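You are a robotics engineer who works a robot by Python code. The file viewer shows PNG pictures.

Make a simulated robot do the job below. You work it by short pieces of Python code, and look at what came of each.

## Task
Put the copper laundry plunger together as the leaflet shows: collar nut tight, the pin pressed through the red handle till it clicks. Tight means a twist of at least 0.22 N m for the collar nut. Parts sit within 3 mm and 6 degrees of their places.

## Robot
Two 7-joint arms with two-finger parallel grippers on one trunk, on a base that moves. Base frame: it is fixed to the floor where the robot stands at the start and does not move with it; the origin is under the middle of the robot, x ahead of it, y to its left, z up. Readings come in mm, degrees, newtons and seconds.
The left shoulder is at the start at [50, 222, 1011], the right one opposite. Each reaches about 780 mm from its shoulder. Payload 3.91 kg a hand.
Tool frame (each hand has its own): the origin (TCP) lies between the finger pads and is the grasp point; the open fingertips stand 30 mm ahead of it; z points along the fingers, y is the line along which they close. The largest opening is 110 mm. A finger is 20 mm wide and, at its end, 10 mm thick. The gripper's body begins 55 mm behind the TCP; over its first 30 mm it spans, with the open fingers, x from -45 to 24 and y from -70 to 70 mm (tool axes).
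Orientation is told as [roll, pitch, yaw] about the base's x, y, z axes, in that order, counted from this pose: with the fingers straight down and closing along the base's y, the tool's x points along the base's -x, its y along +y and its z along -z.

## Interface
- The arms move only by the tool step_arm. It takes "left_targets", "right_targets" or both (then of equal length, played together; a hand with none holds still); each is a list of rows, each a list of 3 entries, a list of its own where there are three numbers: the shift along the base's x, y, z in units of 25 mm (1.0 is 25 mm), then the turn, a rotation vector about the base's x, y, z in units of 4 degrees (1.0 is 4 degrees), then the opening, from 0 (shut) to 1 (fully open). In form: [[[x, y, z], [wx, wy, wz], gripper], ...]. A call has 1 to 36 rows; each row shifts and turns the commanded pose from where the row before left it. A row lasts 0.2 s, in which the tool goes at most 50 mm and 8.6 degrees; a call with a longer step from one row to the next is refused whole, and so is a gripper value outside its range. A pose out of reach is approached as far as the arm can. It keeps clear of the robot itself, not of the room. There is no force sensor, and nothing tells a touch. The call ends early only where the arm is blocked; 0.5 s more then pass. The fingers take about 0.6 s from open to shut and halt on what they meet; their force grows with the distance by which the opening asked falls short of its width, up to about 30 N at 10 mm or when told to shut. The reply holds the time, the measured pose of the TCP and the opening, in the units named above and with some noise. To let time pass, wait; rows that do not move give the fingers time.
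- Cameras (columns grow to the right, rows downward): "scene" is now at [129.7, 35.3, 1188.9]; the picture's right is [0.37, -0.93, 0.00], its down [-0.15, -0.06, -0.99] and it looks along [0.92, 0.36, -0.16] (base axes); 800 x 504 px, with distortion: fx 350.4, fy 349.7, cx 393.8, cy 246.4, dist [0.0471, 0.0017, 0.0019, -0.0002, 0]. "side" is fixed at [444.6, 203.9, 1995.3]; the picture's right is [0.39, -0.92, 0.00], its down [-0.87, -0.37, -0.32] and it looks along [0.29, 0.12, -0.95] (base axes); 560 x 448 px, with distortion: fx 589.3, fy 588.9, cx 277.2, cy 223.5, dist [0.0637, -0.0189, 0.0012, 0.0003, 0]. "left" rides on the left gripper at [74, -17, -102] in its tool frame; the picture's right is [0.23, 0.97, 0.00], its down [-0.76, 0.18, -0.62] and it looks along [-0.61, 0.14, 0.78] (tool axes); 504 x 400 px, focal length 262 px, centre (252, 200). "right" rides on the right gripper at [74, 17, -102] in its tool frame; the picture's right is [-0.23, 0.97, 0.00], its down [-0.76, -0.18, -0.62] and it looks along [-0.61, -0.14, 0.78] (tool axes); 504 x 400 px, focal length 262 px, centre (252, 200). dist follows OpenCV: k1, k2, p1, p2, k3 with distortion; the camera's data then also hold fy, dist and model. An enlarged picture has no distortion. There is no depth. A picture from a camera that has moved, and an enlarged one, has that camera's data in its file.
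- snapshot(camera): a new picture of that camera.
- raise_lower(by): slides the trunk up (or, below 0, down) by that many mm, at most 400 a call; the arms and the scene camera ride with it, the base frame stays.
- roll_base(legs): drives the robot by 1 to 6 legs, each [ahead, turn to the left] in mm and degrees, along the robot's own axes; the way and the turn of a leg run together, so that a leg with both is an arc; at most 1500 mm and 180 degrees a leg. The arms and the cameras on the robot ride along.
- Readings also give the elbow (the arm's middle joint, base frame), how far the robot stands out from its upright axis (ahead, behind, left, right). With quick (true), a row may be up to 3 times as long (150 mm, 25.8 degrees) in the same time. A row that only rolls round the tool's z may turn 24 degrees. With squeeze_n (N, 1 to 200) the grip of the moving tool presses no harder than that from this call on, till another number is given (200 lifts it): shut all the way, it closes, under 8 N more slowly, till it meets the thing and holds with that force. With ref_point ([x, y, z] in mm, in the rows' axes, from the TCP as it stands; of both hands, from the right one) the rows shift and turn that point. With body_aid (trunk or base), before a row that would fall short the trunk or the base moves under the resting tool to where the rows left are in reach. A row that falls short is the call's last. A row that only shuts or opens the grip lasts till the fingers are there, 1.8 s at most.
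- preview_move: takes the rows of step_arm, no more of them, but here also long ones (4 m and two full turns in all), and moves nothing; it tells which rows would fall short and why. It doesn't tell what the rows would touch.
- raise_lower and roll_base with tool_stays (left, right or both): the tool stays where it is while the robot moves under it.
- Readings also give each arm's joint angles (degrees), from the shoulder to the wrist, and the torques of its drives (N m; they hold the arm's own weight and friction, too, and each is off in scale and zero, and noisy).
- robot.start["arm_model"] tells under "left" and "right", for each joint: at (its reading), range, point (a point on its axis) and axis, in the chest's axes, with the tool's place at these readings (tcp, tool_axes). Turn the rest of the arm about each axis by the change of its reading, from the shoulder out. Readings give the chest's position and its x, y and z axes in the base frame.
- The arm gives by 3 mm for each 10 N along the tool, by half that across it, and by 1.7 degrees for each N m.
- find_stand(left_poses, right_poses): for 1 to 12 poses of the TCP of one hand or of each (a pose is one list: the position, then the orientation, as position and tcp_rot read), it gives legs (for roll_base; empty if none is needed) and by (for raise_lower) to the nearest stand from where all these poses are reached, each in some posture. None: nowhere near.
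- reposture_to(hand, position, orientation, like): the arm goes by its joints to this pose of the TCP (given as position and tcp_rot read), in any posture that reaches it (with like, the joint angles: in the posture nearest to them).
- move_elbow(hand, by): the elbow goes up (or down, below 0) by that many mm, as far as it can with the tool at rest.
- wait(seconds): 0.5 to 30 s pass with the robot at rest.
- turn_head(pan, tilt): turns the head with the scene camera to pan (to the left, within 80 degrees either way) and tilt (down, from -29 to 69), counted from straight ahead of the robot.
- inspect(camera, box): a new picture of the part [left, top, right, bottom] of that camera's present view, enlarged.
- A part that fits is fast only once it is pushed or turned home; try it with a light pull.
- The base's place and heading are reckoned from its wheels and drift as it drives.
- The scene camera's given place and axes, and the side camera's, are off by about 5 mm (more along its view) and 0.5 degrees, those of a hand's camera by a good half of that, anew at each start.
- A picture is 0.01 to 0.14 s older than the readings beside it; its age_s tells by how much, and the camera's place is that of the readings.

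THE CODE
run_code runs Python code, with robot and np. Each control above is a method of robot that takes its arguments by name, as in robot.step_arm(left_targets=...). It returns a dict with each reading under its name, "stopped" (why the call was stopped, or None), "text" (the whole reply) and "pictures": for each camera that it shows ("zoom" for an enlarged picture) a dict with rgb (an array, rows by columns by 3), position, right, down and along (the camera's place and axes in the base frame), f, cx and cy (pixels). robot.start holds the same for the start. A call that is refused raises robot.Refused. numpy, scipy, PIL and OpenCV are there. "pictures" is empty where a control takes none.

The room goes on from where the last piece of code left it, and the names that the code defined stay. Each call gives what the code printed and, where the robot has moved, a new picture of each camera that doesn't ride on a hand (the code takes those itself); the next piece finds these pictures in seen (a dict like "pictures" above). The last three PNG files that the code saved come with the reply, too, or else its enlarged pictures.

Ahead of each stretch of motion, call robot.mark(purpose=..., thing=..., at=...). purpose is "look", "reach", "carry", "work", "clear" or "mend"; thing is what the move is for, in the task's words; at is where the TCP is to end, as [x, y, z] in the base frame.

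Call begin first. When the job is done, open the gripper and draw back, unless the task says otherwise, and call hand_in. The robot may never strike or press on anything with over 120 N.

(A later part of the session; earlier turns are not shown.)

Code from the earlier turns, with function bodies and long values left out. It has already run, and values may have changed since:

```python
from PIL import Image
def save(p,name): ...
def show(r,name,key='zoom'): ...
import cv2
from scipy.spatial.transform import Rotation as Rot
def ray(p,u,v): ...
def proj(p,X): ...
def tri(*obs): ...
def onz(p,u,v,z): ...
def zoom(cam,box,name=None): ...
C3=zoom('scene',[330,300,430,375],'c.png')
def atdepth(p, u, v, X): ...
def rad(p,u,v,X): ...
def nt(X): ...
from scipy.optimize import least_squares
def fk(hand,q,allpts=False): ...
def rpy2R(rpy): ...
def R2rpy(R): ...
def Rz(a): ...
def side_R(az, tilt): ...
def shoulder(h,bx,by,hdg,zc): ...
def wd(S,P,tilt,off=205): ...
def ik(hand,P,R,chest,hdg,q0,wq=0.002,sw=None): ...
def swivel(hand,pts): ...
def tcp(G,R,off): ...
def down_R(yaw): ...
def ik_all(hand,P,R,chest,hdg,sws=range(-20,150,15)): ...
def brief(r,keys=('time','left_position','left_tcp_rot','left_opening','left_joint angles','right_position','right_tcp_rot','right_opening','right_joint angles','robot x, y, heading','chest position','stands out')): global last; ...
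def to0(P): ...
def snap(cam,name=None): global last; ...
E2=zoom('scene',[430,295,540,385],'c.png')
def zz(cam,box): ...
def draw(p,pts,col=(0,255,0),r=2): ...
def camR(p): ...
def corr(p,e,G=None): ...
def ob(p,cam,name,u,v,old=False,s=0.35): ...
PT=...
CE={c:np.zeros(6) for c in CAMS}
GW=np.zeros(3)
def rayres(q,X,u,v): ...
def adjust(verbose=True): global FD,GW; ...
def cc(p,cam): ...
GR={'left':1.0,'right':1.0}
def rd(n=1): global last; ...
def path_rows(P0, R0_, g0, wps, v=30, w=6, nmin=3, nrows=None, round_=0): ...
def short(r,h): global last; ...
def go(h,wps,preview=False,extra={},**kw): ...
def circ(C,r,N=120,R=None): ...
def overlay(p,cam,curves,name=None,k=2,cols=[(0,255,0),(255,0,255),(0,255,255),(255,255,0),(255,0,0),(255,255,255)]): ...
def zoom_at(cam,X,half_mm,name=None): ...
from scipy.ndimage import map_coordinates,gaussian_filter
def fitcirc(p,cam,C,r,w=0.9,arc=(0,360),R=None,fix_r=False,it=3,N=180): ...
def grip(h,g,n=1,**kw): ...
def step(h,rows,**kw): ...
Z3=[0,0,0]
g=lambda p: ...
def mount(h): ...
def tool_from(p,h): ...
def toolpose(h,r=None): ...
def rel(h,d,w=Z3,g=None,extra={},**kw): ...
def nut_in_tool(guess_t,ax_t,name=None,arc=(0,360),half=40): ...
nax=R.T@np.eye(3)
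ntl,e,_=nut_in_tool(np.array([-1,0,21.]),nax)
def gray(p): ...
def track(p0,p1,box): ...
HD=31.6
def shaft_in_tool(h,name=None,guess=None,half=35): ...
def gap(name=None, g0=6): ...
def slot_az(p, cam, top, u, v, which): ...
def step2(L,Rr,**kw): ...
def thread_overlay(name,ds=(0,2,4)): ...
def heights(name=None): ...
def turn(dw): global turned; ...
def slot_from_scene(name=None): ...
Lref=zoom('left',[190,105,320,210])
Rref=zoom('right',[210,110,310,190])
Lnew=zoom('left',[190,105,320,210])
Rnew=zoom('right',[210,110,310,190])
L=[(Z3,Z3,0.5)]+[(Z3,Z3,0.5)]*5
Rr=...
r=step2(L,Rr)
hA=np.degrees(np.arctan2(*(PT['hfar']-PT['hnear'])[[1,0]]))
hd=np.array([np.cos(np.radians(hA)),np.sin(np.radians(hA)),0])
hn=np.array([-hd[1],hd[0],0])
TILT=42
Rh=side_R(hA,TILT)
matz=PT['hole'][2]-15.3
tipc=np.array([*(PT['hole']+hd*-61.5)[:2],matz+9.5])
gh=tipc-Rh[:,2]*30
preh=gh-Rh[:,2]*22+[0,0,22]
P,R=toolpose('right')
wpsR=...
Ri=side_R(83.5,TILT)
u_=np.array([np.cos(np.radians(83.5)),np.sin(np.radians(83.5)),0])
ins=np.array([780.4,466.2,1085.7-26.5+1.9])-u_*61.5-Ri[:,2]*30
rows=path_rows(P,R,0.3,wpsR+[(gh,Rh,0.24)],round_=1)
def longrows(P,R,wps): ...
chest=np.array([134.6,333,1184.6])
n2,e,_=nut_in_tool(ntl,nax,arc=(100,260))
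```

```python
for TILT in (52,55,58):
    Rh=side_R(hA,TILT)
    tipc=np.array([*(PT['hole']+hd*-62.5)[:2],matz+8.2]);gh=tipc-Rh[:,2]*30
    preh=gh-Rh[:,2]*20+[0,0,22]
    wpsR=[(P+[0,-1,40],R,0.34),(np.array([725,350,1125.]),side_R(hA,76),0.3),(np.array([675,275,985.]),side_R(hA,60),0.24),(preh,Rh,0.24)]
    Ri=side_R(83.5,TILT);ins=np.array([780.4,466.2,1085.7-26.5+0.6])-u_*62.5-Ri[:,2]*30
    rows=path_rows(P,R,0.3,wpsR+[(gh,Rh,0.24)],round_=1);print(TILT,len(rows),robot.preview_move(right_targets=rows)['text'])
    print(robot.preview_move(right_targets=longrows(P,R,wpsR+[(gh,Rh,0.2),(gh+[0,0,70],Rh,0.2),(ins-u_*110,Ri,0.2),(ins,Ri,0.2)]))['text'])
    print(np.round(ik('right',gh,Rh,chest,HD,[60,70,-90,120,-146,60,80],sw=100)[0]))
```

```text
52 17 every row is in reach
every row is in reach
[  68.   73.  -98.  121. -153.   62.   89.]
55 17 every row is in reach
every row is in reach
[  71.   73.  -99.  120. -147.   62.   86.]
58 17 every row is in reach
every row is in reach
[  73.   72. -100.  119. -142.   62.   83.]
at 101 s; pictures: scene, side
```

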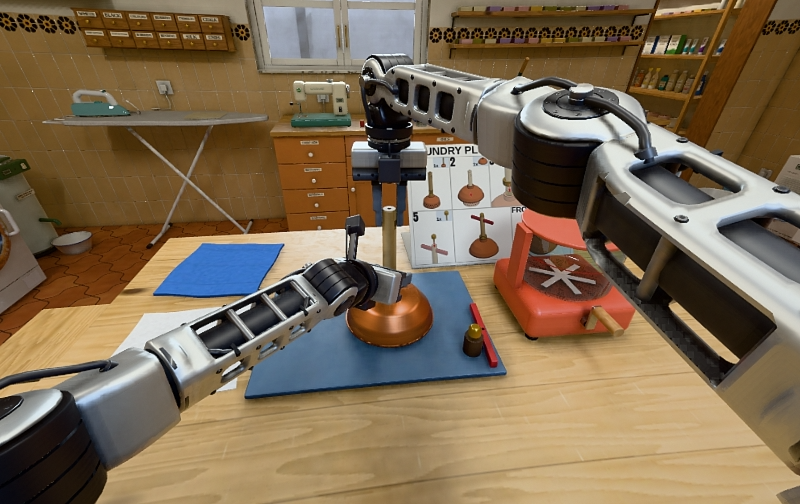

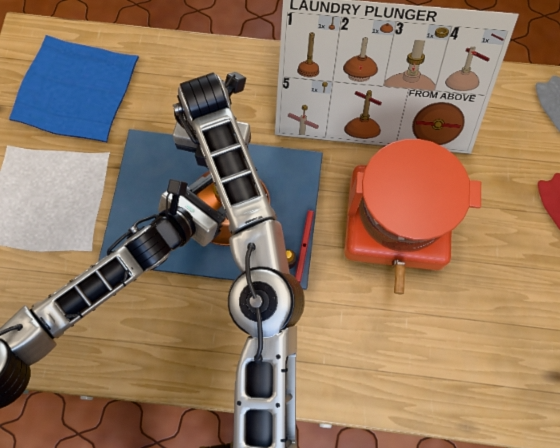

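```python
TILT=55;Rh=side_R(hA,TILT)
tipc=np.array([*(PT['hole']+hd*-62.5)[:2],matz+8.2]);gh=tipc-Rh[:,2]*30
preh=gh-Rh[:,2]*20+[0,0,22]
robot.mark(purpose='clear',thing='plunger shaft',at=(P+[0,0,45]).tolist())
r=step('right',[(Z3,Z3,0.45)])
P,R=toolpose('right');PL,RL=toolpose('left')
n2,e,_=nut_in_tool(np.array([-1.4,-2.5,21.1]),nax,arc=(100,260));print('nut in left tool',n2,e)
wpsR=[(P+[0,-1,45],R,0.45),(np.array([725,350,1125.]),side_R(hA,76),0.3),(np.array([675,275,985.]),side_R(hA,60),0.24),(preh,Rh,0.24)]
rowsR=path_rows(P,R,0.45,wpsR,round_=0.5,v=28)
dL=RL[:,1]*n2[1]+np.array([0,0,50.])+np.array([RL[0,2],RL[1,2],0])*3
nl=len(rowsR)-7
rowsL=[[[0,0,0],[0,0,0],0.5]]*7+path_rows(PL,RL,0.5,[(PL+dL*0.5,RL,0.5),(PL+dL,RL,0.33)],nrows=nl)
print(len(rowsR),robot.preview_move(left_targets=rowsL,right_targets=rowsR)['text'])
robot.mark(purpose='reach',thing='red handle (the left hand goes to steady the shaft)',at=preh.tolist())
r=robot.step_arm(left_targets=rowsL,right_targets=rowsR);GR.update(left=0.33,right=0.24);short(r,'right');short(r,'left')
Rx=snap('right','a.png');Lx=snap('left','b.png')
def boxcurves(C,d,L=150,W=12,H=15.3,up=None):
    up=np.array([0,0,1.]) if up is None else up
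    nn=np.cross(up,d);s=np.linspace(-L/2,L/2,76)[:,None]
    out=[np.vstack([C+d*s+nn*W/2*k for k in(-1,1)]),np.vstack([C+d*s+nn*W/2*k-up*H for k in(-1,1)])]
    w=np.linspace(-W/2,W/2,9)[:,None];out.append(np.vstack([C+d*k*L/2+nn*w-up*h for k in(-1,1) for h in (0,H)]))
    return out
Rz_=zoom_at('right',PT['hole']+hd*-38,45);overlay(Rz_,'right',boxcurves(PT['hole'],hd)+[circ(PT['hole'],3.3),circ(PT['pin'],6.3),circ(PT['pin']-[0,0,22.3],15.8)],'c.png');
```

```text
t 101.4 stopped None right [781.7, 465.4, 1087.5] [0.0, 0.1, -169.0] open 49.9 
  q [103.0, 13.9, -106.2, 28.3, -72.8, 95.0, 34.1] 
  tq [15.86, 0.2, 2.69, -0.9, -0.04, -0.09, 0.02] chest [134.7, 333.0, 1184.5]
nut in left tool [-1.25 -2.52 21.19] 0.03440468689959659
17 every row is in reach
t 105.3 stopped None right [672.4, 269.6, 922.9] [0.3, 35.1, -167.5] open 25.8 
  q [100.7, 73.9, -125.8, 126.0, -141.5, 62.4, 89.7] 
  tq [6.91, -1.05, 4.99, 0.84, -0.55, -0.06, 0.03] chest [134.2, 333.2, 1184.1]
t 105.3 stopped None left [766.6, 471.0, 1015.3] [-0.6, 63.0, 164.2] open 37.2 
  q [76.4, -11.5, -83.8, 47.8, 50.1, -27.2, -153.0] 
  tq [15.05, -1.16, 5.18, 1.8, -0.24, 0.91, 0.02] chest [134.2, 333.2, 1184.1]
at 105 s; pictures: scene, side, a.png, b.png, c.png
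```

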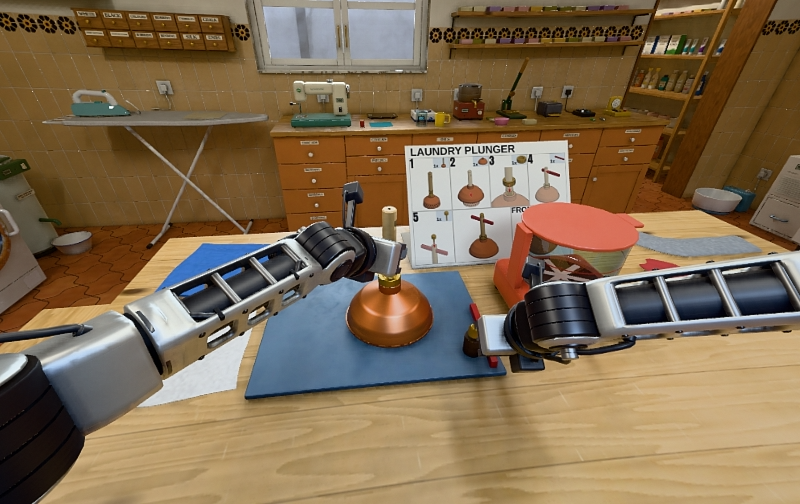

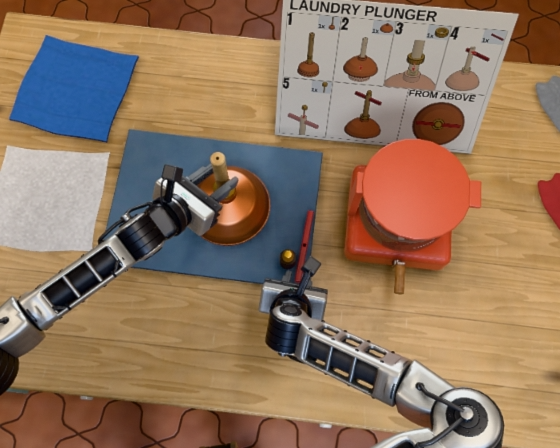

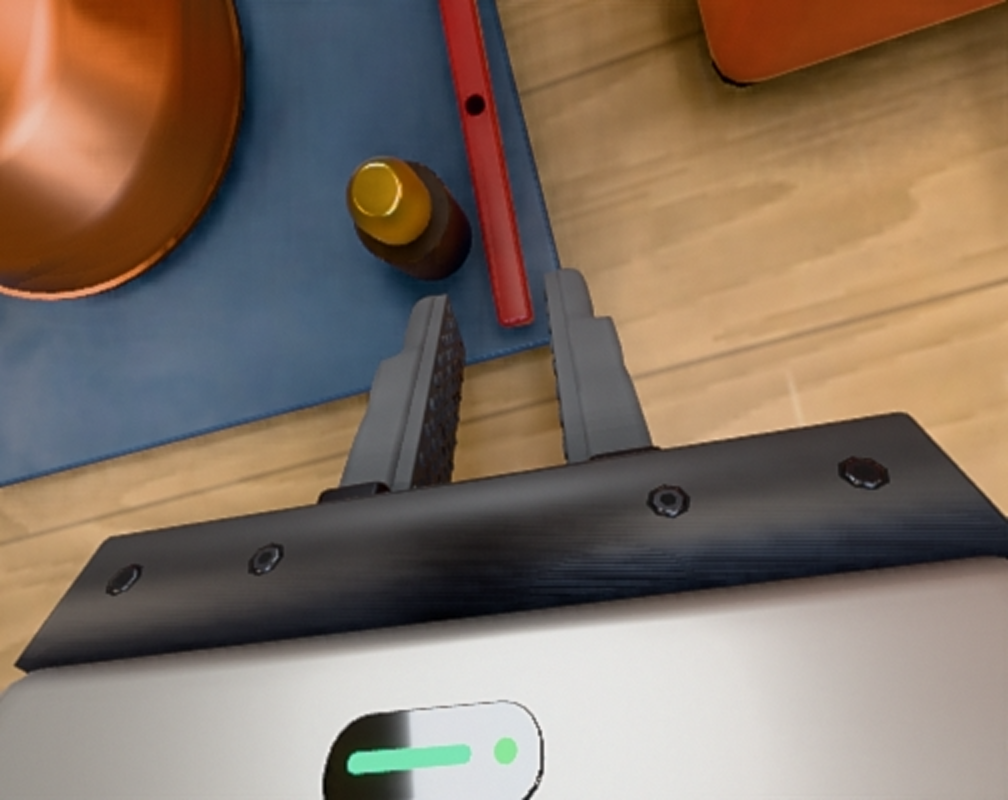

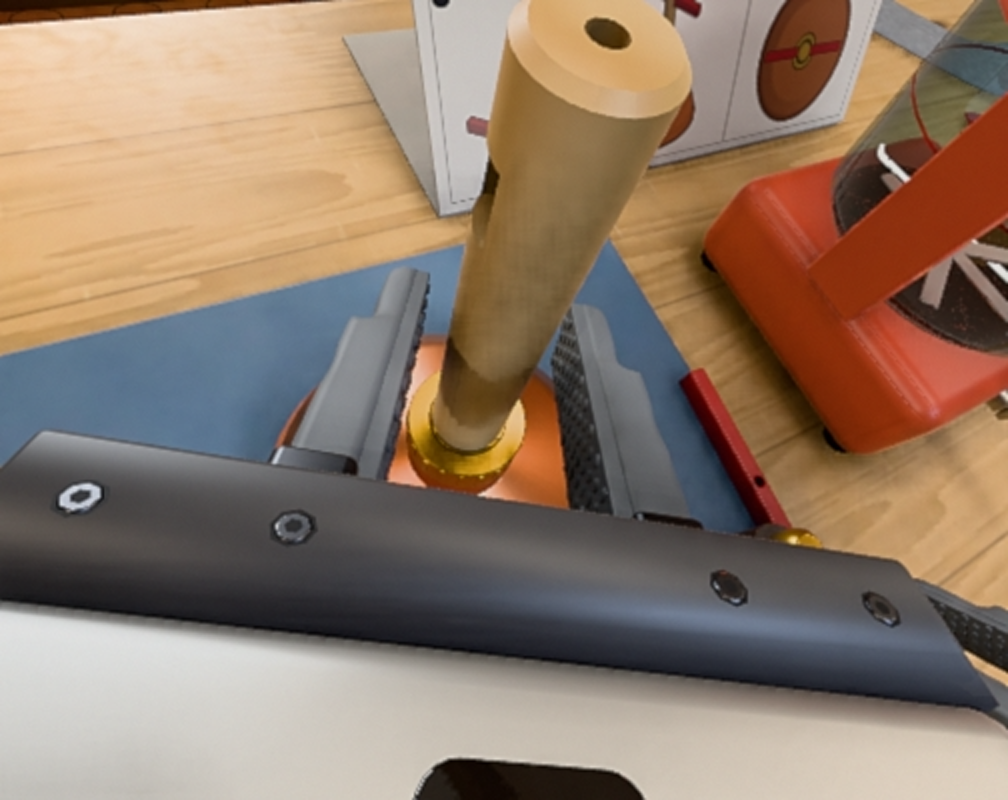

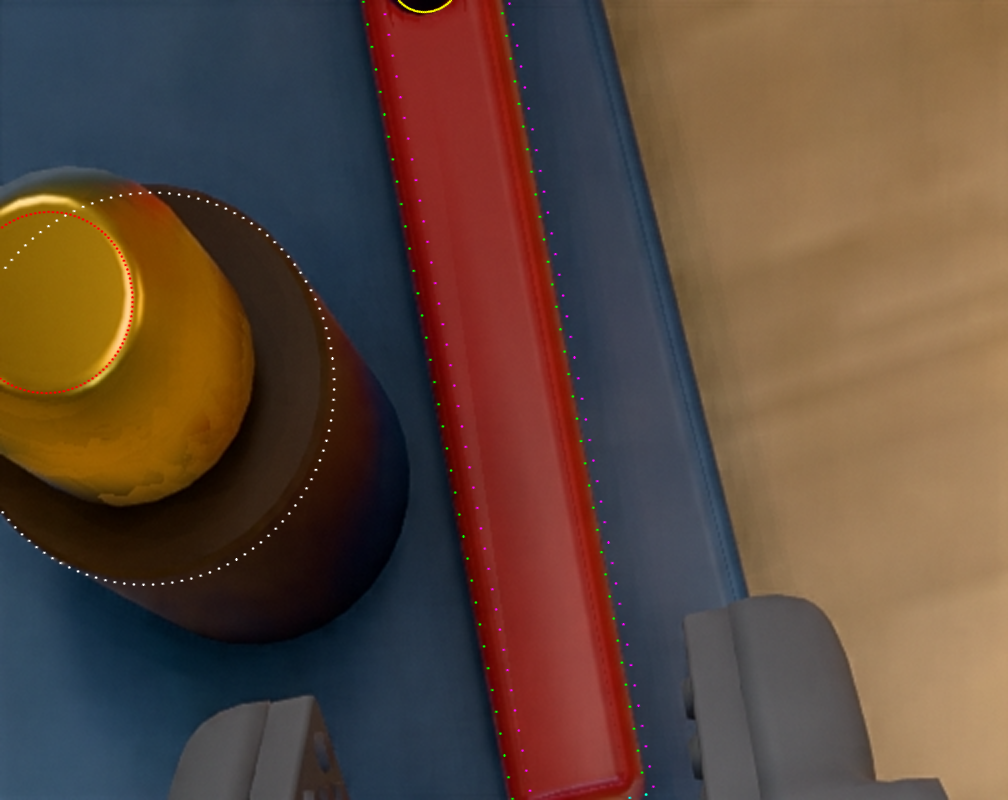

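```python
Rz2=zoom_at('right',PT['hole']+hd*-35,60);overlay(Rz2,'right',boxcurves(PT['hole'],hd)+[circ(PT['hole'],3.3)],'a.png')
print('hole',fitcirc(Rz2,'right',PT['hole'],3.3,w=1.5,it=5))
im=overlay(E2,'scene',boxcurves(PT['hole'],hd)+[circ(PT['hole'],3.3)],k=2)[60:860,500:1100]
q=corr(C3,CE['scene'],GW);im2=cv2.resize(np.asarray(C3['rgb']).astype(np.uint8),None,fx=2,fy=2,interpolation=cv2.INTER_CUBIC)
for c in boxcurves(PT['hole'],hd):
    for u,v in (proj(q,c)+.5)*2-.5: cv2.circle(im2,(int(u*16),int(v*16)),10,(0,255,0),-1,cv2.LINE_AA,4)
Image.fromarray(np.hstack([im,im2[150:950,650:1200]])).save('b.png')
S_=np.array([780.4,466.3,1085.7])
Sx=zoom_at('side',S_,30);Cs,r1,uvs,e=fitcirc(Sx,'side',S_,10.55,w=1.5,it=5);print('side top',Cs,r1,e)
Ex=zoom_at('scene',S_-[0,0,15],40);Ce,r1,uve,e=fitcirc(Ex,'scene',S_,10.55,w=1.5,it=5);print('scene top',Ce,r1,e)
print(tri((cc(Sx,'side'),*uvs),(cc(Ex,'scene'),*uve)))
Lx=zoom('left',[190,0,360,135]);P,R=tool_from(Lx,'left')
C,r1,uv,e=fitcirc(Lx,'left',S_,3.13,w=3,it=7);print('left hole',C,r1,e)
C2,r2,uv,e=fitcirc(Lx,'left',C,10.55,w=1,it=4,arc=(90,270));o=cc(Lx,'left')['position'];X=o+(C2-o)*10.55/r2;print('left top',C2,r2,X)
Xg=X.copy();Xg[2]=(P+R@[0,0,18])[2];print('shaft at the grip, in tool',R.T@(Xg-P))
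overlay(Lx,'left',[circ(C,r1),circ(C2,r2)],'c.png');
```

```text
hole (array([761.44, 289.4 , 867.3 ]), np.float64(3.428741078368947), array([221.86,  52.63]), 0.04078679623407966)
side top [ 781.15  466.45 1085.7 ] 11.038943131927159 0.1484538349174524
scene top [ 780.73  466.63 1085.7 ] 10.535475316980856 0.08129103427811943
(array([ 781.25,  466.63, 1085.44]), [0.1, 0.1])
left hole [ 780.29  466.95 1085.7 ] 3.1107440021308155 0.02032216172353707
left top [ 780.36  466.98 1085.7 ] 10.509332602666133 [ 780.61  466.85 1085.55]
shaft at the grip, in tool [-0.15  0.17 17.71]
at 105 s; pictures: a.png, b.png, c.png
```

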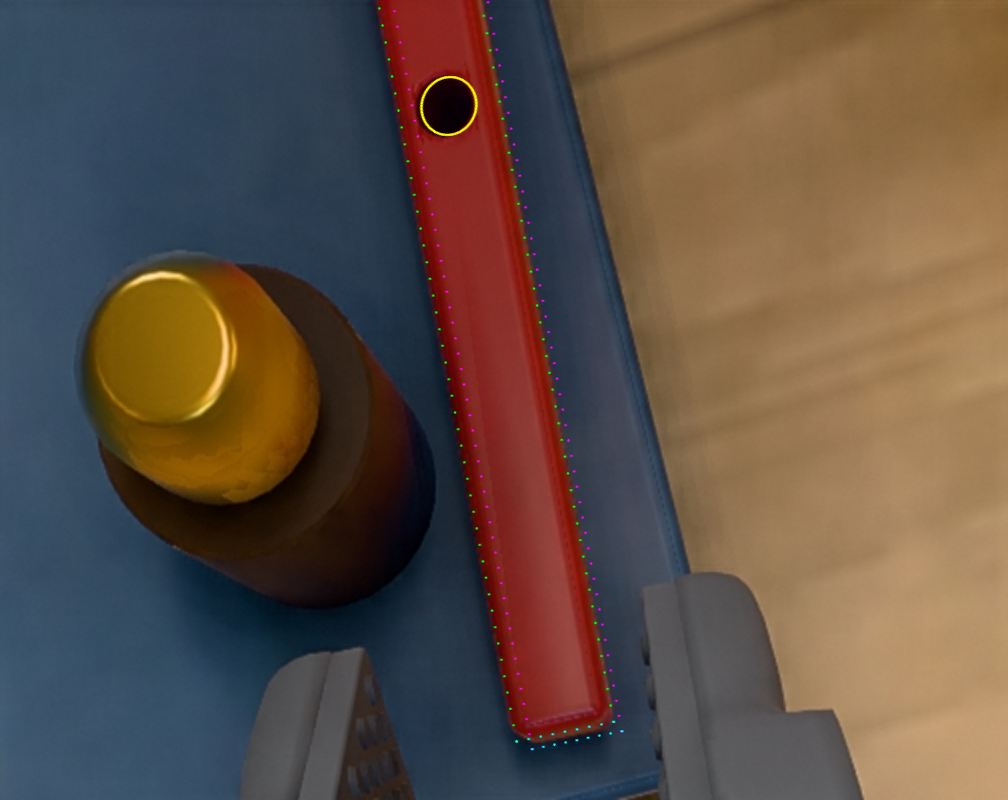

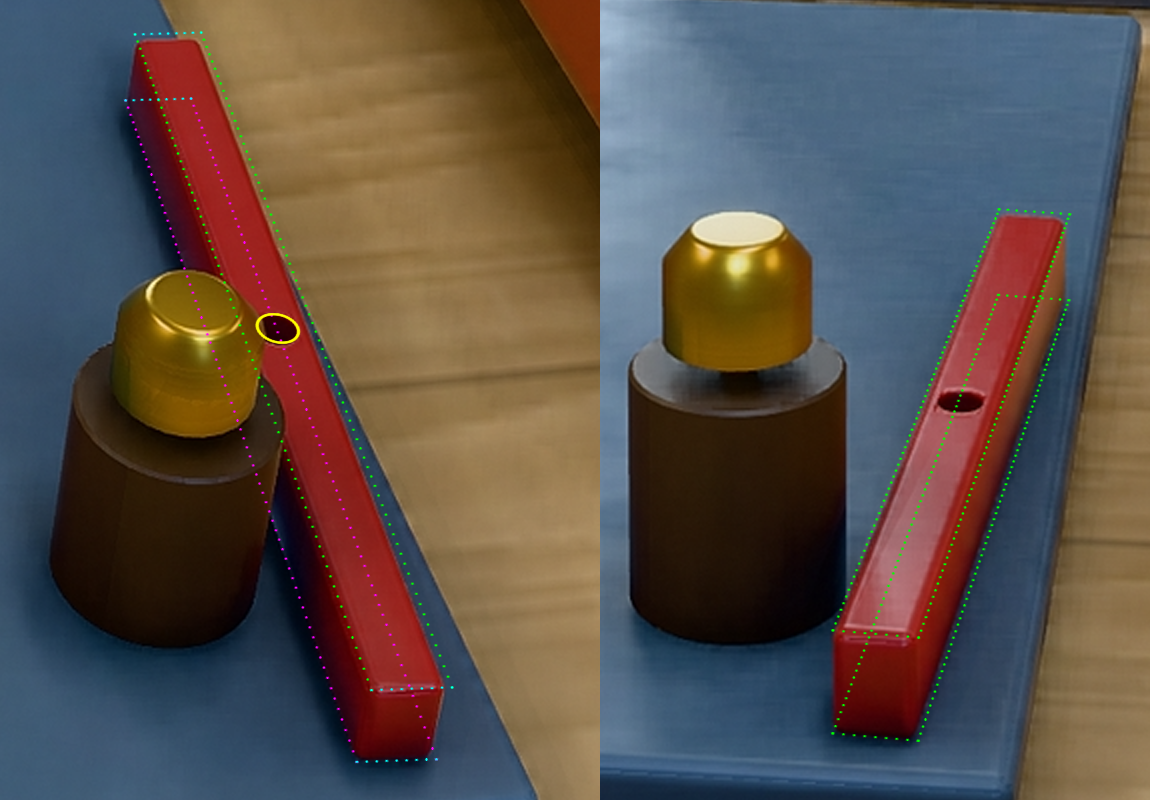

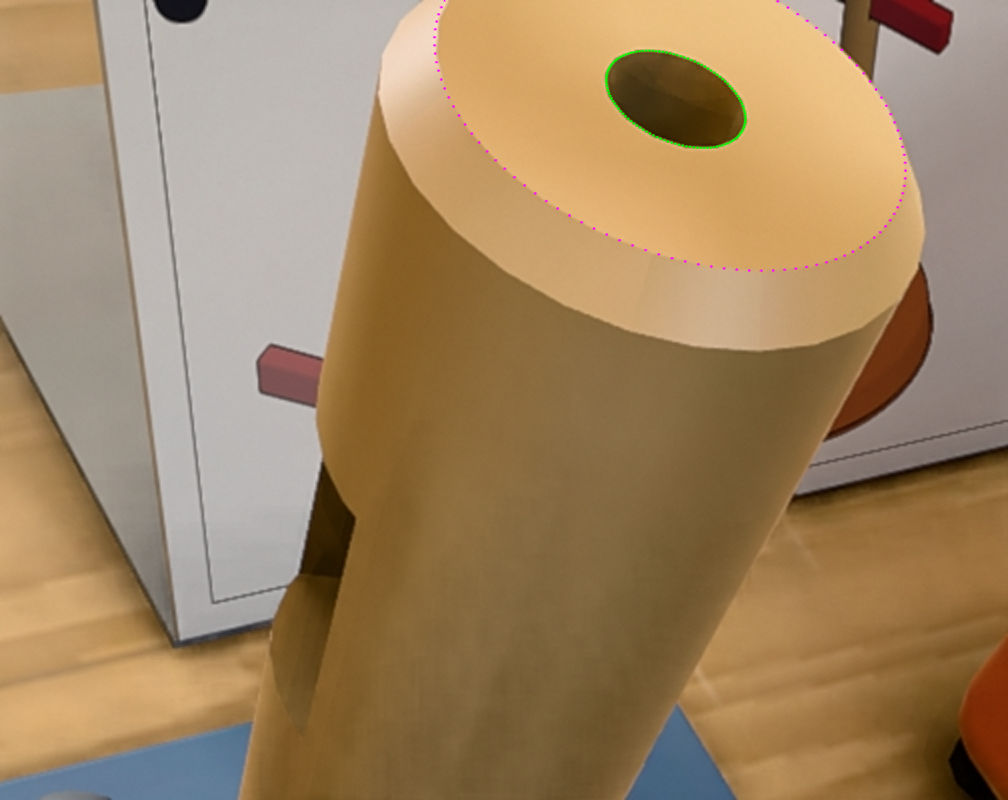

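```python
P,R=toolpose('right');tg=gh+hn*0.4
rowsR=path_rows(P,R,0.24,[(P+(tg-P)*[0.75,0.75,0.4],Rh,0.22),(tg,Rh,0.2)],v=12,round_=0.5)
rowsL=[[[0,0,0],[0,0,0],g] for g in np.linspace(0.3,0.0,len(rowsR))]
robot.mark(purpose='reach',thing='red handle',at=tg.tolist())
r=robot.step_arm(left_targets=rowsL,right_targets=rowsR);GR.update(left=0,right=0.2);short(r,'right');short(r,'left')
Rz2=zoom('right',[165,20,345,190]);P,R=tool_from(Rz2,'right')
C,r1,uv,e=fitcirc(Rz2,'right',PT['hole'],3.4,w=2.5,it=6);print('hole',C,r1,e,'in tool',R.T@(C-P))
print('lower corner over mat',(P+R@[-10,0,30])[2]-matz,'front corner along',(P+R@[10,0,30]-C)@hd,'lateral',(P+R@[0,0,30]-C)@hn)
overlay(Rz2,'right',boxcurves(C,hd,149,11.3,15),'a.png');
Ex=zoom_at('scene',PT['hole']-hd*60,50,'b.png')
```

```text
t 106.9 stopped None right [684.9, 271.2, 886.4] [0.3, 35.1, -167.5] open 22.2 
  q [94.5, 70.1, -126.1, 120.0, -146.4, 57.7, 93.8] 
  tq [7.46, -0.85, 4.97, 0.82, -0.58, 0.0, 0.02] chest [134.2, 333.1, 1184.1]
t 106.9 stopped None left [766.6, 470.8, 1015.2] [-0.4, 62.9, 164.7] open 24.2 
  q [76.4, -11.6, -83.7, 47.9, 49.2, -27.5, -152.0] 
  tq [15.62, -1.69, 5.3, 1.66, -0.29, 0.94, -0.06] chest [134.2, 333.1, 1184.1]
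hole [762.85 289.53 867.3 ] 3.4874399284836817 0.040295843263965556 in tool [54.58 -0.63 62.98]
lower corner over mat 5.218074953353607 front corner along -55.44002579459643 lateral -0.3990204228437577
at 107 s; pictures: scene, side, a.png, b.png
```

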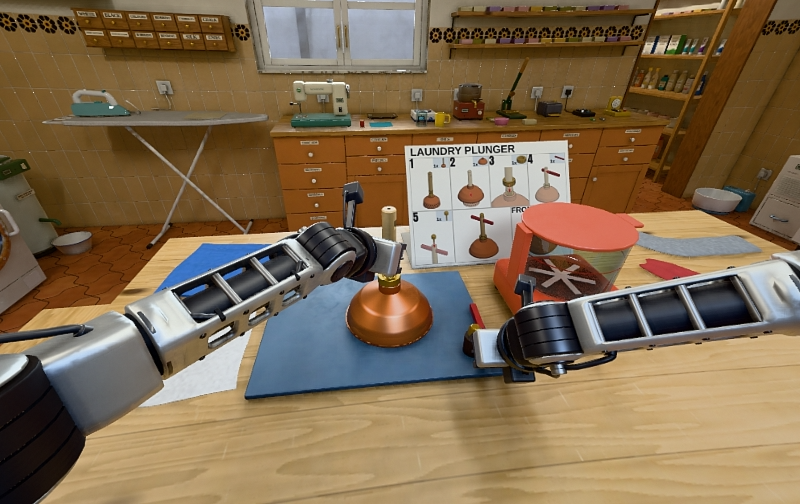

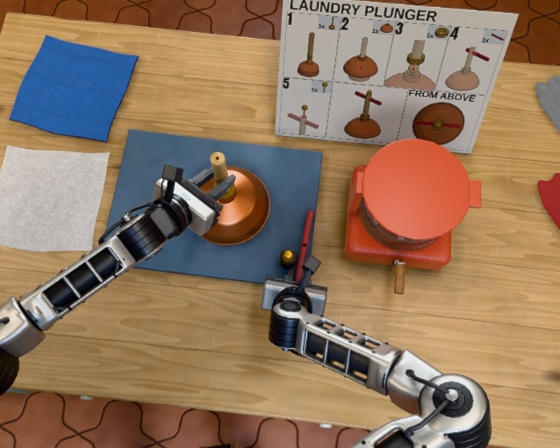

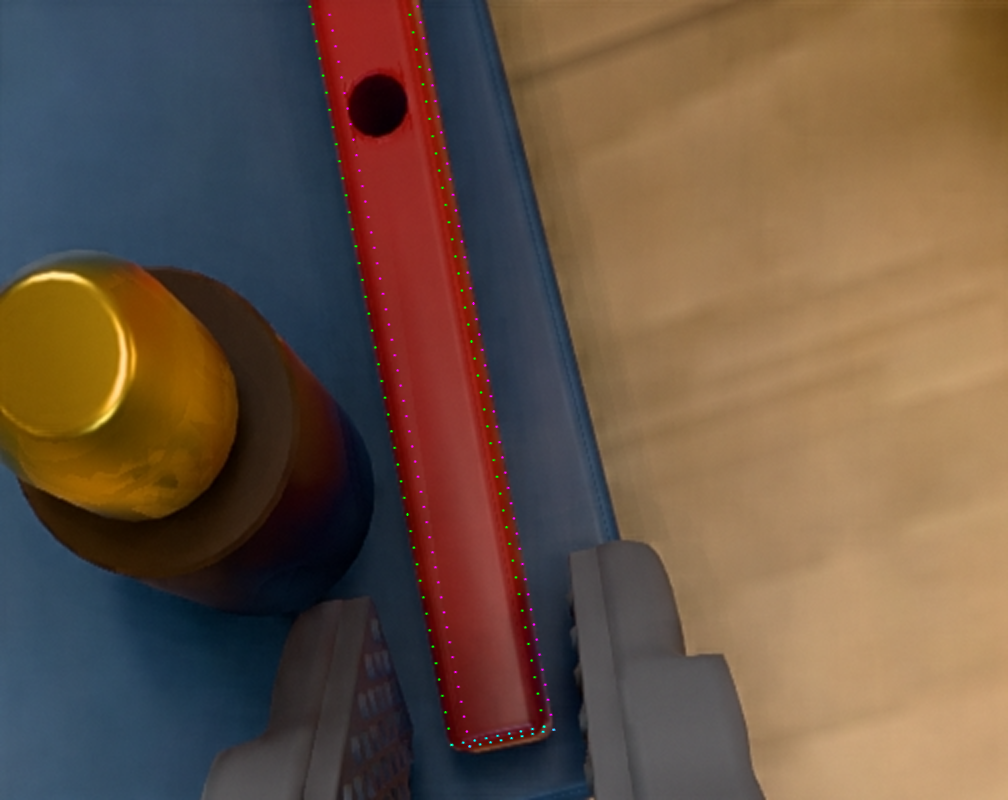

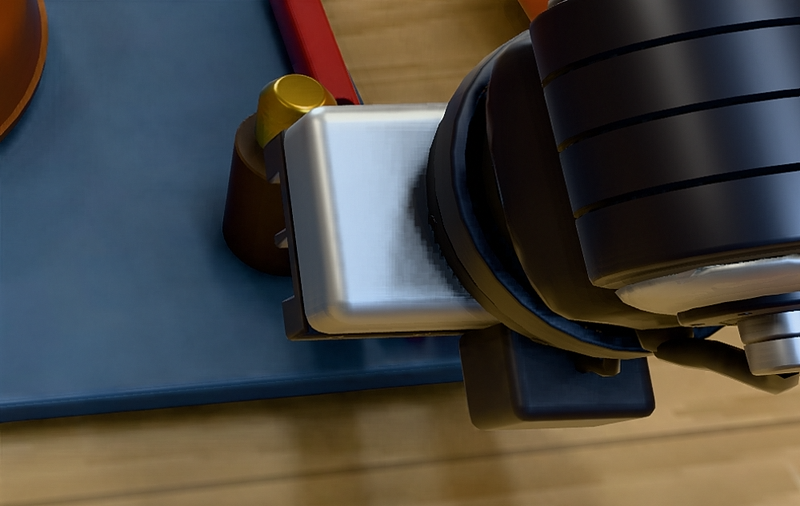

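```python
r=step('right',[(hn*0.4+[0,0,-0.3],Z3,0.0)])
Rz2=zoom('right',[165,20,345,190]);P,R=tool_from(Rz2,'right');Hg0=Rz2
C,r1,uv,e=fitcirc(Rz2,'right',PT['hole']+[1,0,1.5],3.43,w=2.5,it=6);print('hole',C,r1,e,'in tool',R.T@(C-P))
htl=R.T@(C-P);hdt=R.T@hd
S_=np.array([780.9,466.6,1085.6])
SA=83.5;u_=np.array([np.cos(np.radians(SA)),np.sin(np.radians(SA)),0])
Ri=Rz(SA-hA)@R
holetg=S_+[0,0,-26.5+7.5]
prei=holetg-u_*(74.5+12.5+14)-Ri@htl
wps=[(P+[0,0,110],R,0),(np.array([712,275,prei[2]-8]),Rz(26)@R,0),(prei-u_*6,Rz(SA-hA-6)@R,0),(prei,Ri,0)]
go('right',wps+[(prei+u_*101,Ri,0)],preview=True,round_=0.8)
robot.mark(purpose='carry',thing='red handle',at=prei.tolist())
r=go('right',wps,v=28,w=6,round_=0.8);short(r,'left')
Rz2=zoom('right',[165,20,345,190]);P,R=tool_from(Rz2,'right')
C,r1,uv,e=fitcirc(Rz2,'right',P+R@htl,3.43,w=2.5,it=6);print('hole',C,r1,e,'in tool',R.T@(C-P))
hdw=R@hdt
Sx=zoom_at('side',C+hdw*15,90);overlay(Sx,'side',boxcurves(C,hdw,149,11.3,15)+[circ(S_,10.55)],'a.png')
Ex=zoom_at('scene',C+hdw*15,105);overlay(Ex,'scene',boxcurves(C,hdw,149,11.3,15)+[circ(S_,10.55)],'b.png')
Lx=snap('left');overlay(Lx,'left',boxcurves(C,hdw,149,11.3,15)+[circ(S_,10.55)],'c.png');
```

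```text
t 107.5 stopped None right [684.9, 271.3, 886.2] [0.1, 35.2, -167.6] open 10.9 
  q [94.4, 70.1, -126.1, 120.0, -146.6, 57.7, 94.0] 
  tq [7.08, -0.25, 4.36, 1.15, -0.23, -0.01, -0.05] chest [134.1, 333.2, 1184.1]
hole [761.7  287.59 868.8 ] 3.438885309862404 0.03918765065452079 in tool [54.9   0.   60.72]
21 rows: every row is in reach
t 111.4 stopped None right [762.6, 287.2, 1082.4] [-0.3, 35.1, -96.6] open 10.9 
  q [109.0, 71.6, -105.0, 84.9, -61.0, 66.9, -43.1] 
  tq [8.86, -3.44, 6.72, -0.34, 0.46, -0.34, -0.01] chest [134.7, 333.2, 1185.4]
  err [ 1.93  1.57 -2.57] [-0.08  0.42  0.2 ]
t 111.4 stopped None left [766.6, 470.9, 1015.2] [-0.4, 62.9, 164.7] open 24.2 
  q [76.2, -11.6, -83.8, 47.8, 49.3, -27.3, -152.2] 
  tq [15.57, -1.74, 5.19, 1.79, -0.31, 0.73, 0.01] chest [134.7, 333.2, 1185.4]
hole [ 771.05  367.68 1063.85] 3.440356779106377 0.03900127765526813 in tool [54.78  0.08 60.64]
at 111 s; pictures: scene, side, a.png, b.png, c.png
```

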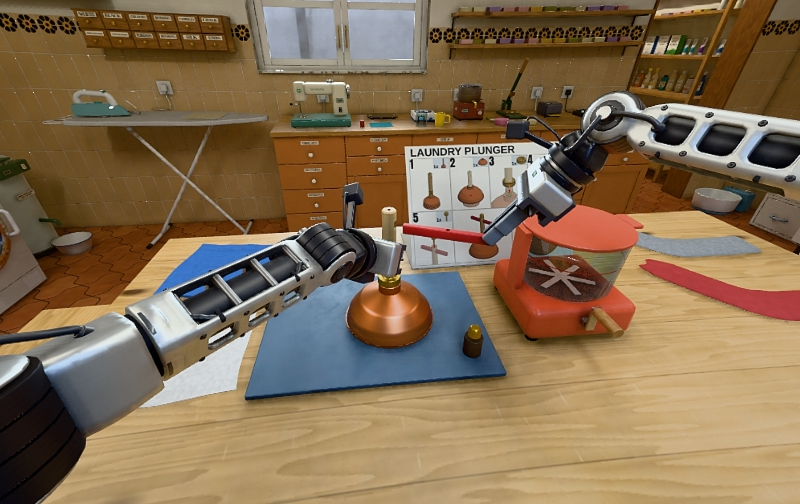

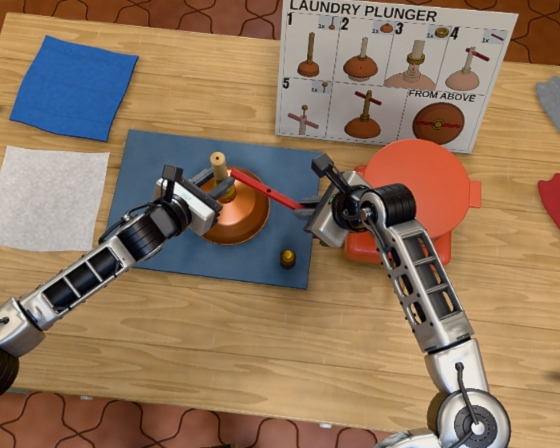

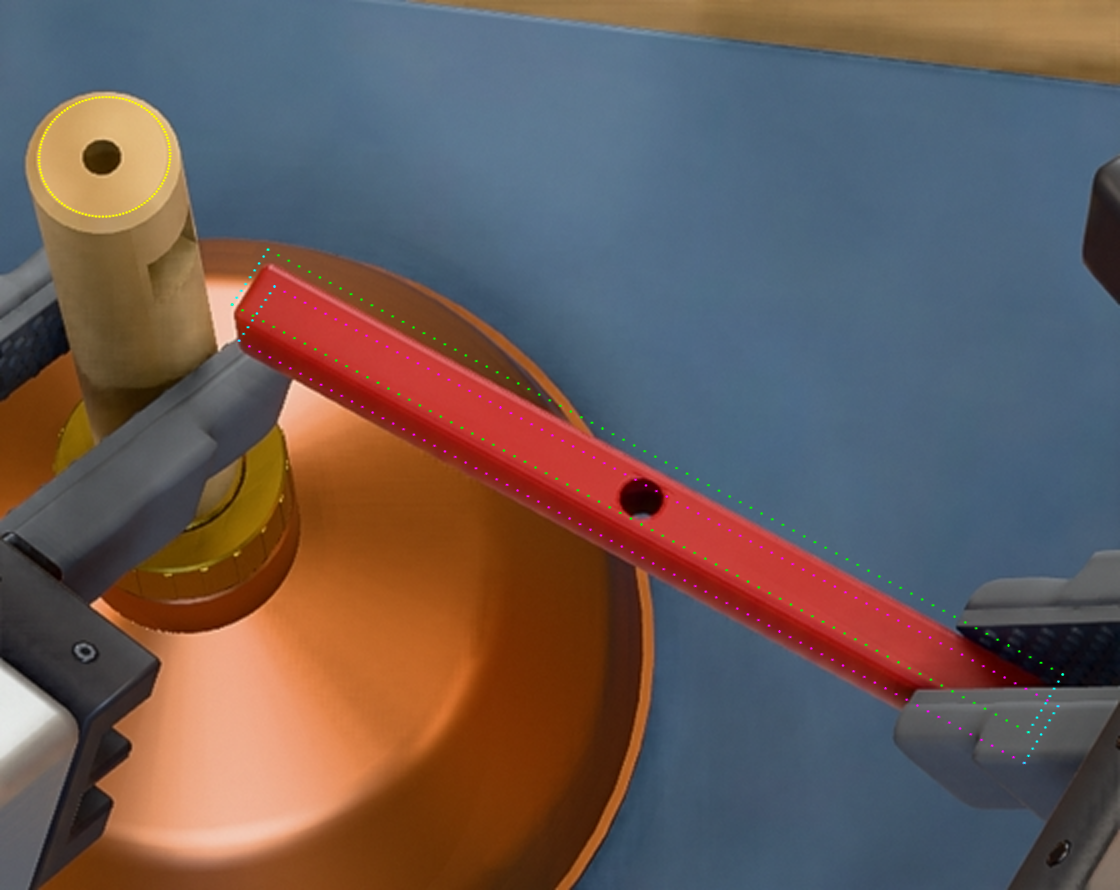

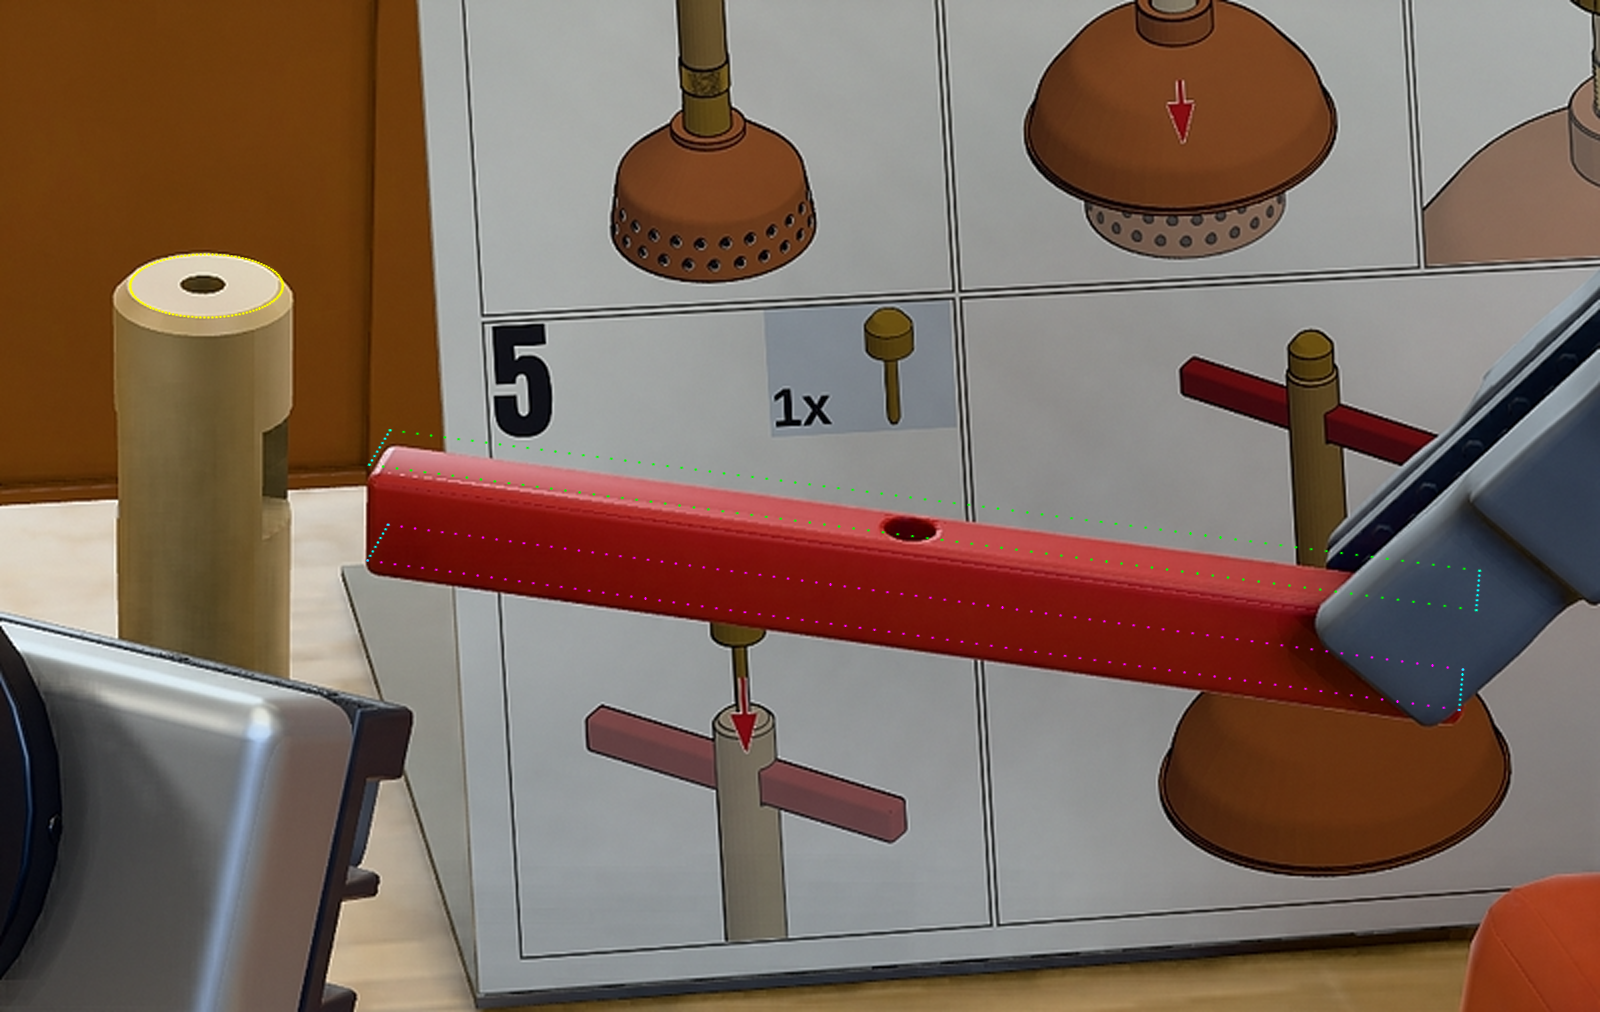

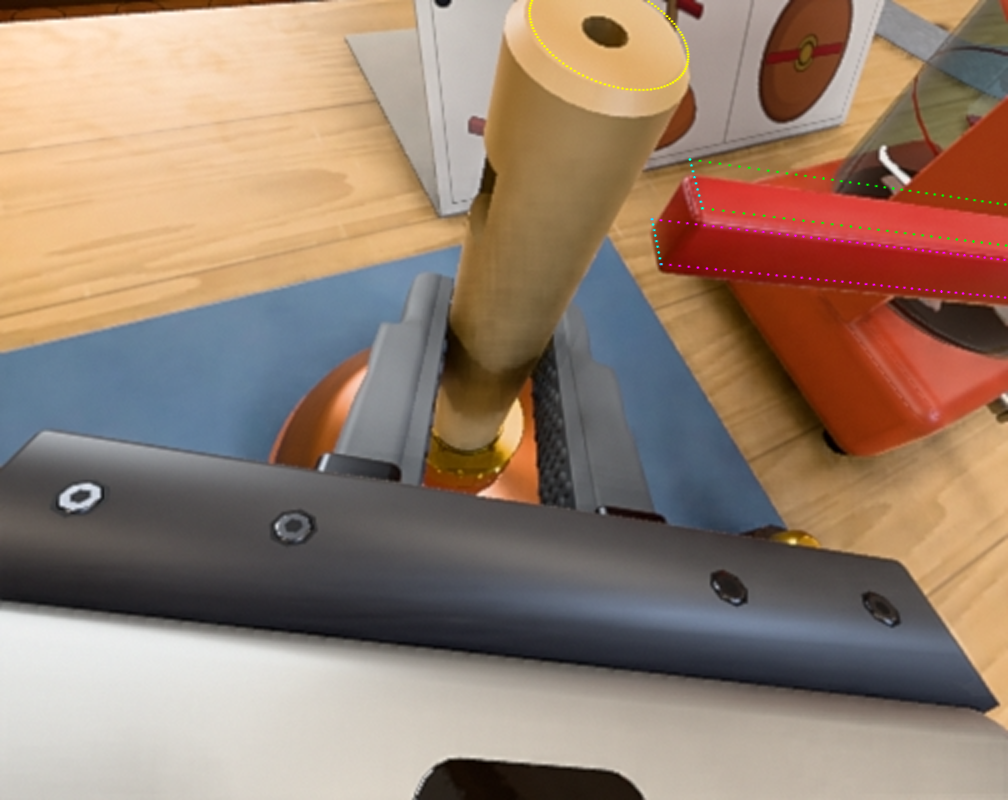

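```python
Ss=zoom_at('side',S_-[0,0,20],25);Es=zoom_at('scene',S_-[0,0,20]-u_*8,25);Ls=zoom('left',[215,55,299,122])
def shaft_top(Ss,Es,guess):
    Cs,r1,uvs,e=fitcirc(Ss,'side',guess,3.1,w=2,it=6);Ce,r2,uve,e=fitcirc(Es,'scene',guess,10.55,w=1.5,it=6)
    X,e=tri((cc(Ss,'side'),*uvs),(cc(Es,'scene'),*uve));return X,e
ST,e=shaft_top(Ss,Es,S_);print('shaft top',ST,e)
def slotcurves(top,az,hw=6.5,z0=18.2,z1=34.8):
    ha=np.degrees(np.arcsin(hw/12.5));out=[]
    for base in (az+180,az):
        pts=[]
        for a in np.linspace(-ha,ha,13):
            for z in (z0,z1): pts.append(top+[12.5*np.cos(np.radians(base+a)),12.5*np.sin(np.radians(base+a)),-z])
        for a in (-ha,ha):
            for z in np.linspace(z0,z1,13): pts.append(top+[12.5*np.cos(np.radians(base+a)),12.5*np.sin(np.radians(base+a)),-z])
        out.append(np.array(pts))
    return out
overlay(Ss,'side',slotcurves(ST,83.5)[:1]+[circ(ST,10.55)],'a.png');overlay(Es,'scene',slotcurves(ST,83.5)+[circ(ST,10.55)],'b.png')
Lx=zoom('left',[190,0,360,135]);C,r1,uv,e=fitcirc(Lx,'left',ST,3.13,w=3,it=7);C2,r2,uv,e=fitcirc(Lx,'left',C,10.55,w=1,it=4,arc=(90,270));o=cc(Lx,'left')['position'];STL=o+(C2-o)*10.55/r2;print('left',STL)
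overlay(Ls,'left',slotcurves(STL,83.5)[1:],'c.png');
def red_boundary(p):
    im=gaussian_filter(np.asarray(p['rgb']).astype(float),(0.7,0.7,0))
    red=(im[...,0]-np.maximum(im[...,1],im[...,2]))/(im.sum(-1)+10)
    return red
def ray_box(o,D,C,Rb,half,rad):
    # smallest signed distance from each ray to a rounded box
    oo=(o-C)@Rb;dd=D@Rb;t0=-(dd@oo);ts=t0[:,None]+np.linspace(-45,45,181)[None]
    X=oo+dd[:,None,:]*ts[...,None];q=np.abs(X)-(half-rad)
    s=np.linalg.norm(np.maximum(q,0),axis=-1)+np.minimum(q.max(-1),0)-rad
    return s.min(1)
def hR(az,pit): return Rz(az)@Rot.from_euler('y',-pit,degrees=True).as_matrix()
def edge_pts(p,cam,C,Rb,ss,w=5):
    q=cc(p,cam);im=gaussian_filter(np.asarray(p['rgb']).astype(float),(0.7,0.7,0));out=[]
    for s in ss:
        X=C+Rb[:,0]*s;v=X-q['position'];nn=np.cross(v,Rb[:,0]);nn/=np.linalg.norm(nn)
        ext=5.65*abs(nn@Rb[:,1])+7.5*abs(nn@Rb[:,2])
        for k in(-1,1):
            ds=np.linspace(ext-w,ext+w,201);uv=proj(q,X+nn*k*ds[:,None])
            if uv.min()<2 or uv[:,0].max()>im.shape[1]-2 or uv[:,1].max()>im.shape[0]-2: continue
            val=np.stack([map_coordinates(im[...,c],[uv[:,1],uv[:,0]],order=1) for c in range(3)],-1)
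            red=(val[:,0]-val[:,1])/(val[:,0]+val[:,1]+10)
            if red[:10].mean()<0.3 or red[-10:].mean()>0.3: continue
            j=np.where(red>0.5*(0.4+max(red[-10:].mean(),0)))[0].max()
            g=np.linalg.norm(np.gradient(val,axis=0),axis=1);lo=max(j-12,0);j=lo+g[lo:j+10].argmax()
            out.append(ray(q,*uv[j])[1])
    return q['position'],np.array(out)
def handle_fit(guess_top,az,ss,pit=0,hole=True,dims=None):
    Rb=hR(az,pit);C=guess_top-Rb[:,2]*7.5;sm=(min(ss)+max(ss))/2
    ps=zoom_at('side',C+Rb[:,0]*sm,75);pe=zoom_at('scene',C+Rb[:,0]*sm,80)
    for it in range(2):
        data=[edge_pts(ps,'side',C,Rb,ss),edge_pts(pe,'scene',C,Rb,ss)];hs=[]
        if hole:
            for p,c in((ps,'side'),(pe,'scene')):
                Ch,r1,uv,e=fitcirc(p,c,C+Rb[:,2]*7.5,3.43,w=2.5 if it==0 else 1.0,it=6);hs.append(ray(cc(p,c),*uv))
        C0=C.copy()
        def f(x):
            Rb=hR(x[3],x[4]);r=[ray_box(o,Dd,x[:3],Rb,np.array([200,x[5]/2,x[6]/2]),1.3)/0.15 for o,Dd in data]
            T=x[:3]+Rb[:,2]*x[6]/2
            for o,d in hs: w_=T-o;r.append((w_-d*(w_@d))/0.15)
            r.append([(x[5]-(dims or (11.4,15))[0])/(0.03 if dims else 0.5),(x[6]-(dims or (11.4,15))[1])/(0.03 if dims else 0.5),(x[:3]-C0)@Rb[:,0]/10])
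            return np.concatenate(r)
        s=least_squares(f,[*C,az,pit,11.4,15],loss='cauchy',diff_step=None,x_scale=1);C=s.x[:3];az,pit=s.x[3:5];Rb=hR(az,pit)
    print('handle centre',C,'az %.2f pitch %.2f W %.2f H %.2f'%tuple(s.x[3:]),'n',[len(d[1]) for d in data],'rms',round(float(np.median(np.abs(s.fun))*0.15),3))
    return C,az,pit,ps,pe
P,R=toolpose('right');Hc,Haz,Hp,ps,pe=handle_fit(P+R@htl+[-1.3,-0.5,-1],83.7,np.linspace(-48,70,40))
tip=Hc+hR(Haz,Hp)[:,0]*74.5;v_=np.array([-u_[1],u_[0],0]);SC=ST-[0,0,26.5]
print('tip rel slot centre: along %.2f lateral %.2f up %.2f'%((tip-SC)@u_,(tip-SC)@v_,(tip-SC)[2]))
```

```text
shaft top [ 780.52  466.97 1085.82] [0.09, 0.09]
left [ 780.77  467.31 1085.54]
handle centre [ 769.59  367.59 1054.56] az 83.44 pitch -0.14 W 11.67 H 15.43 n [64, 77] rms 0.046
tip rel slot centre: along -25.48 lateral -0.46 up -4.94
at 111 s; pictures: a.png, b.png, c.png
```

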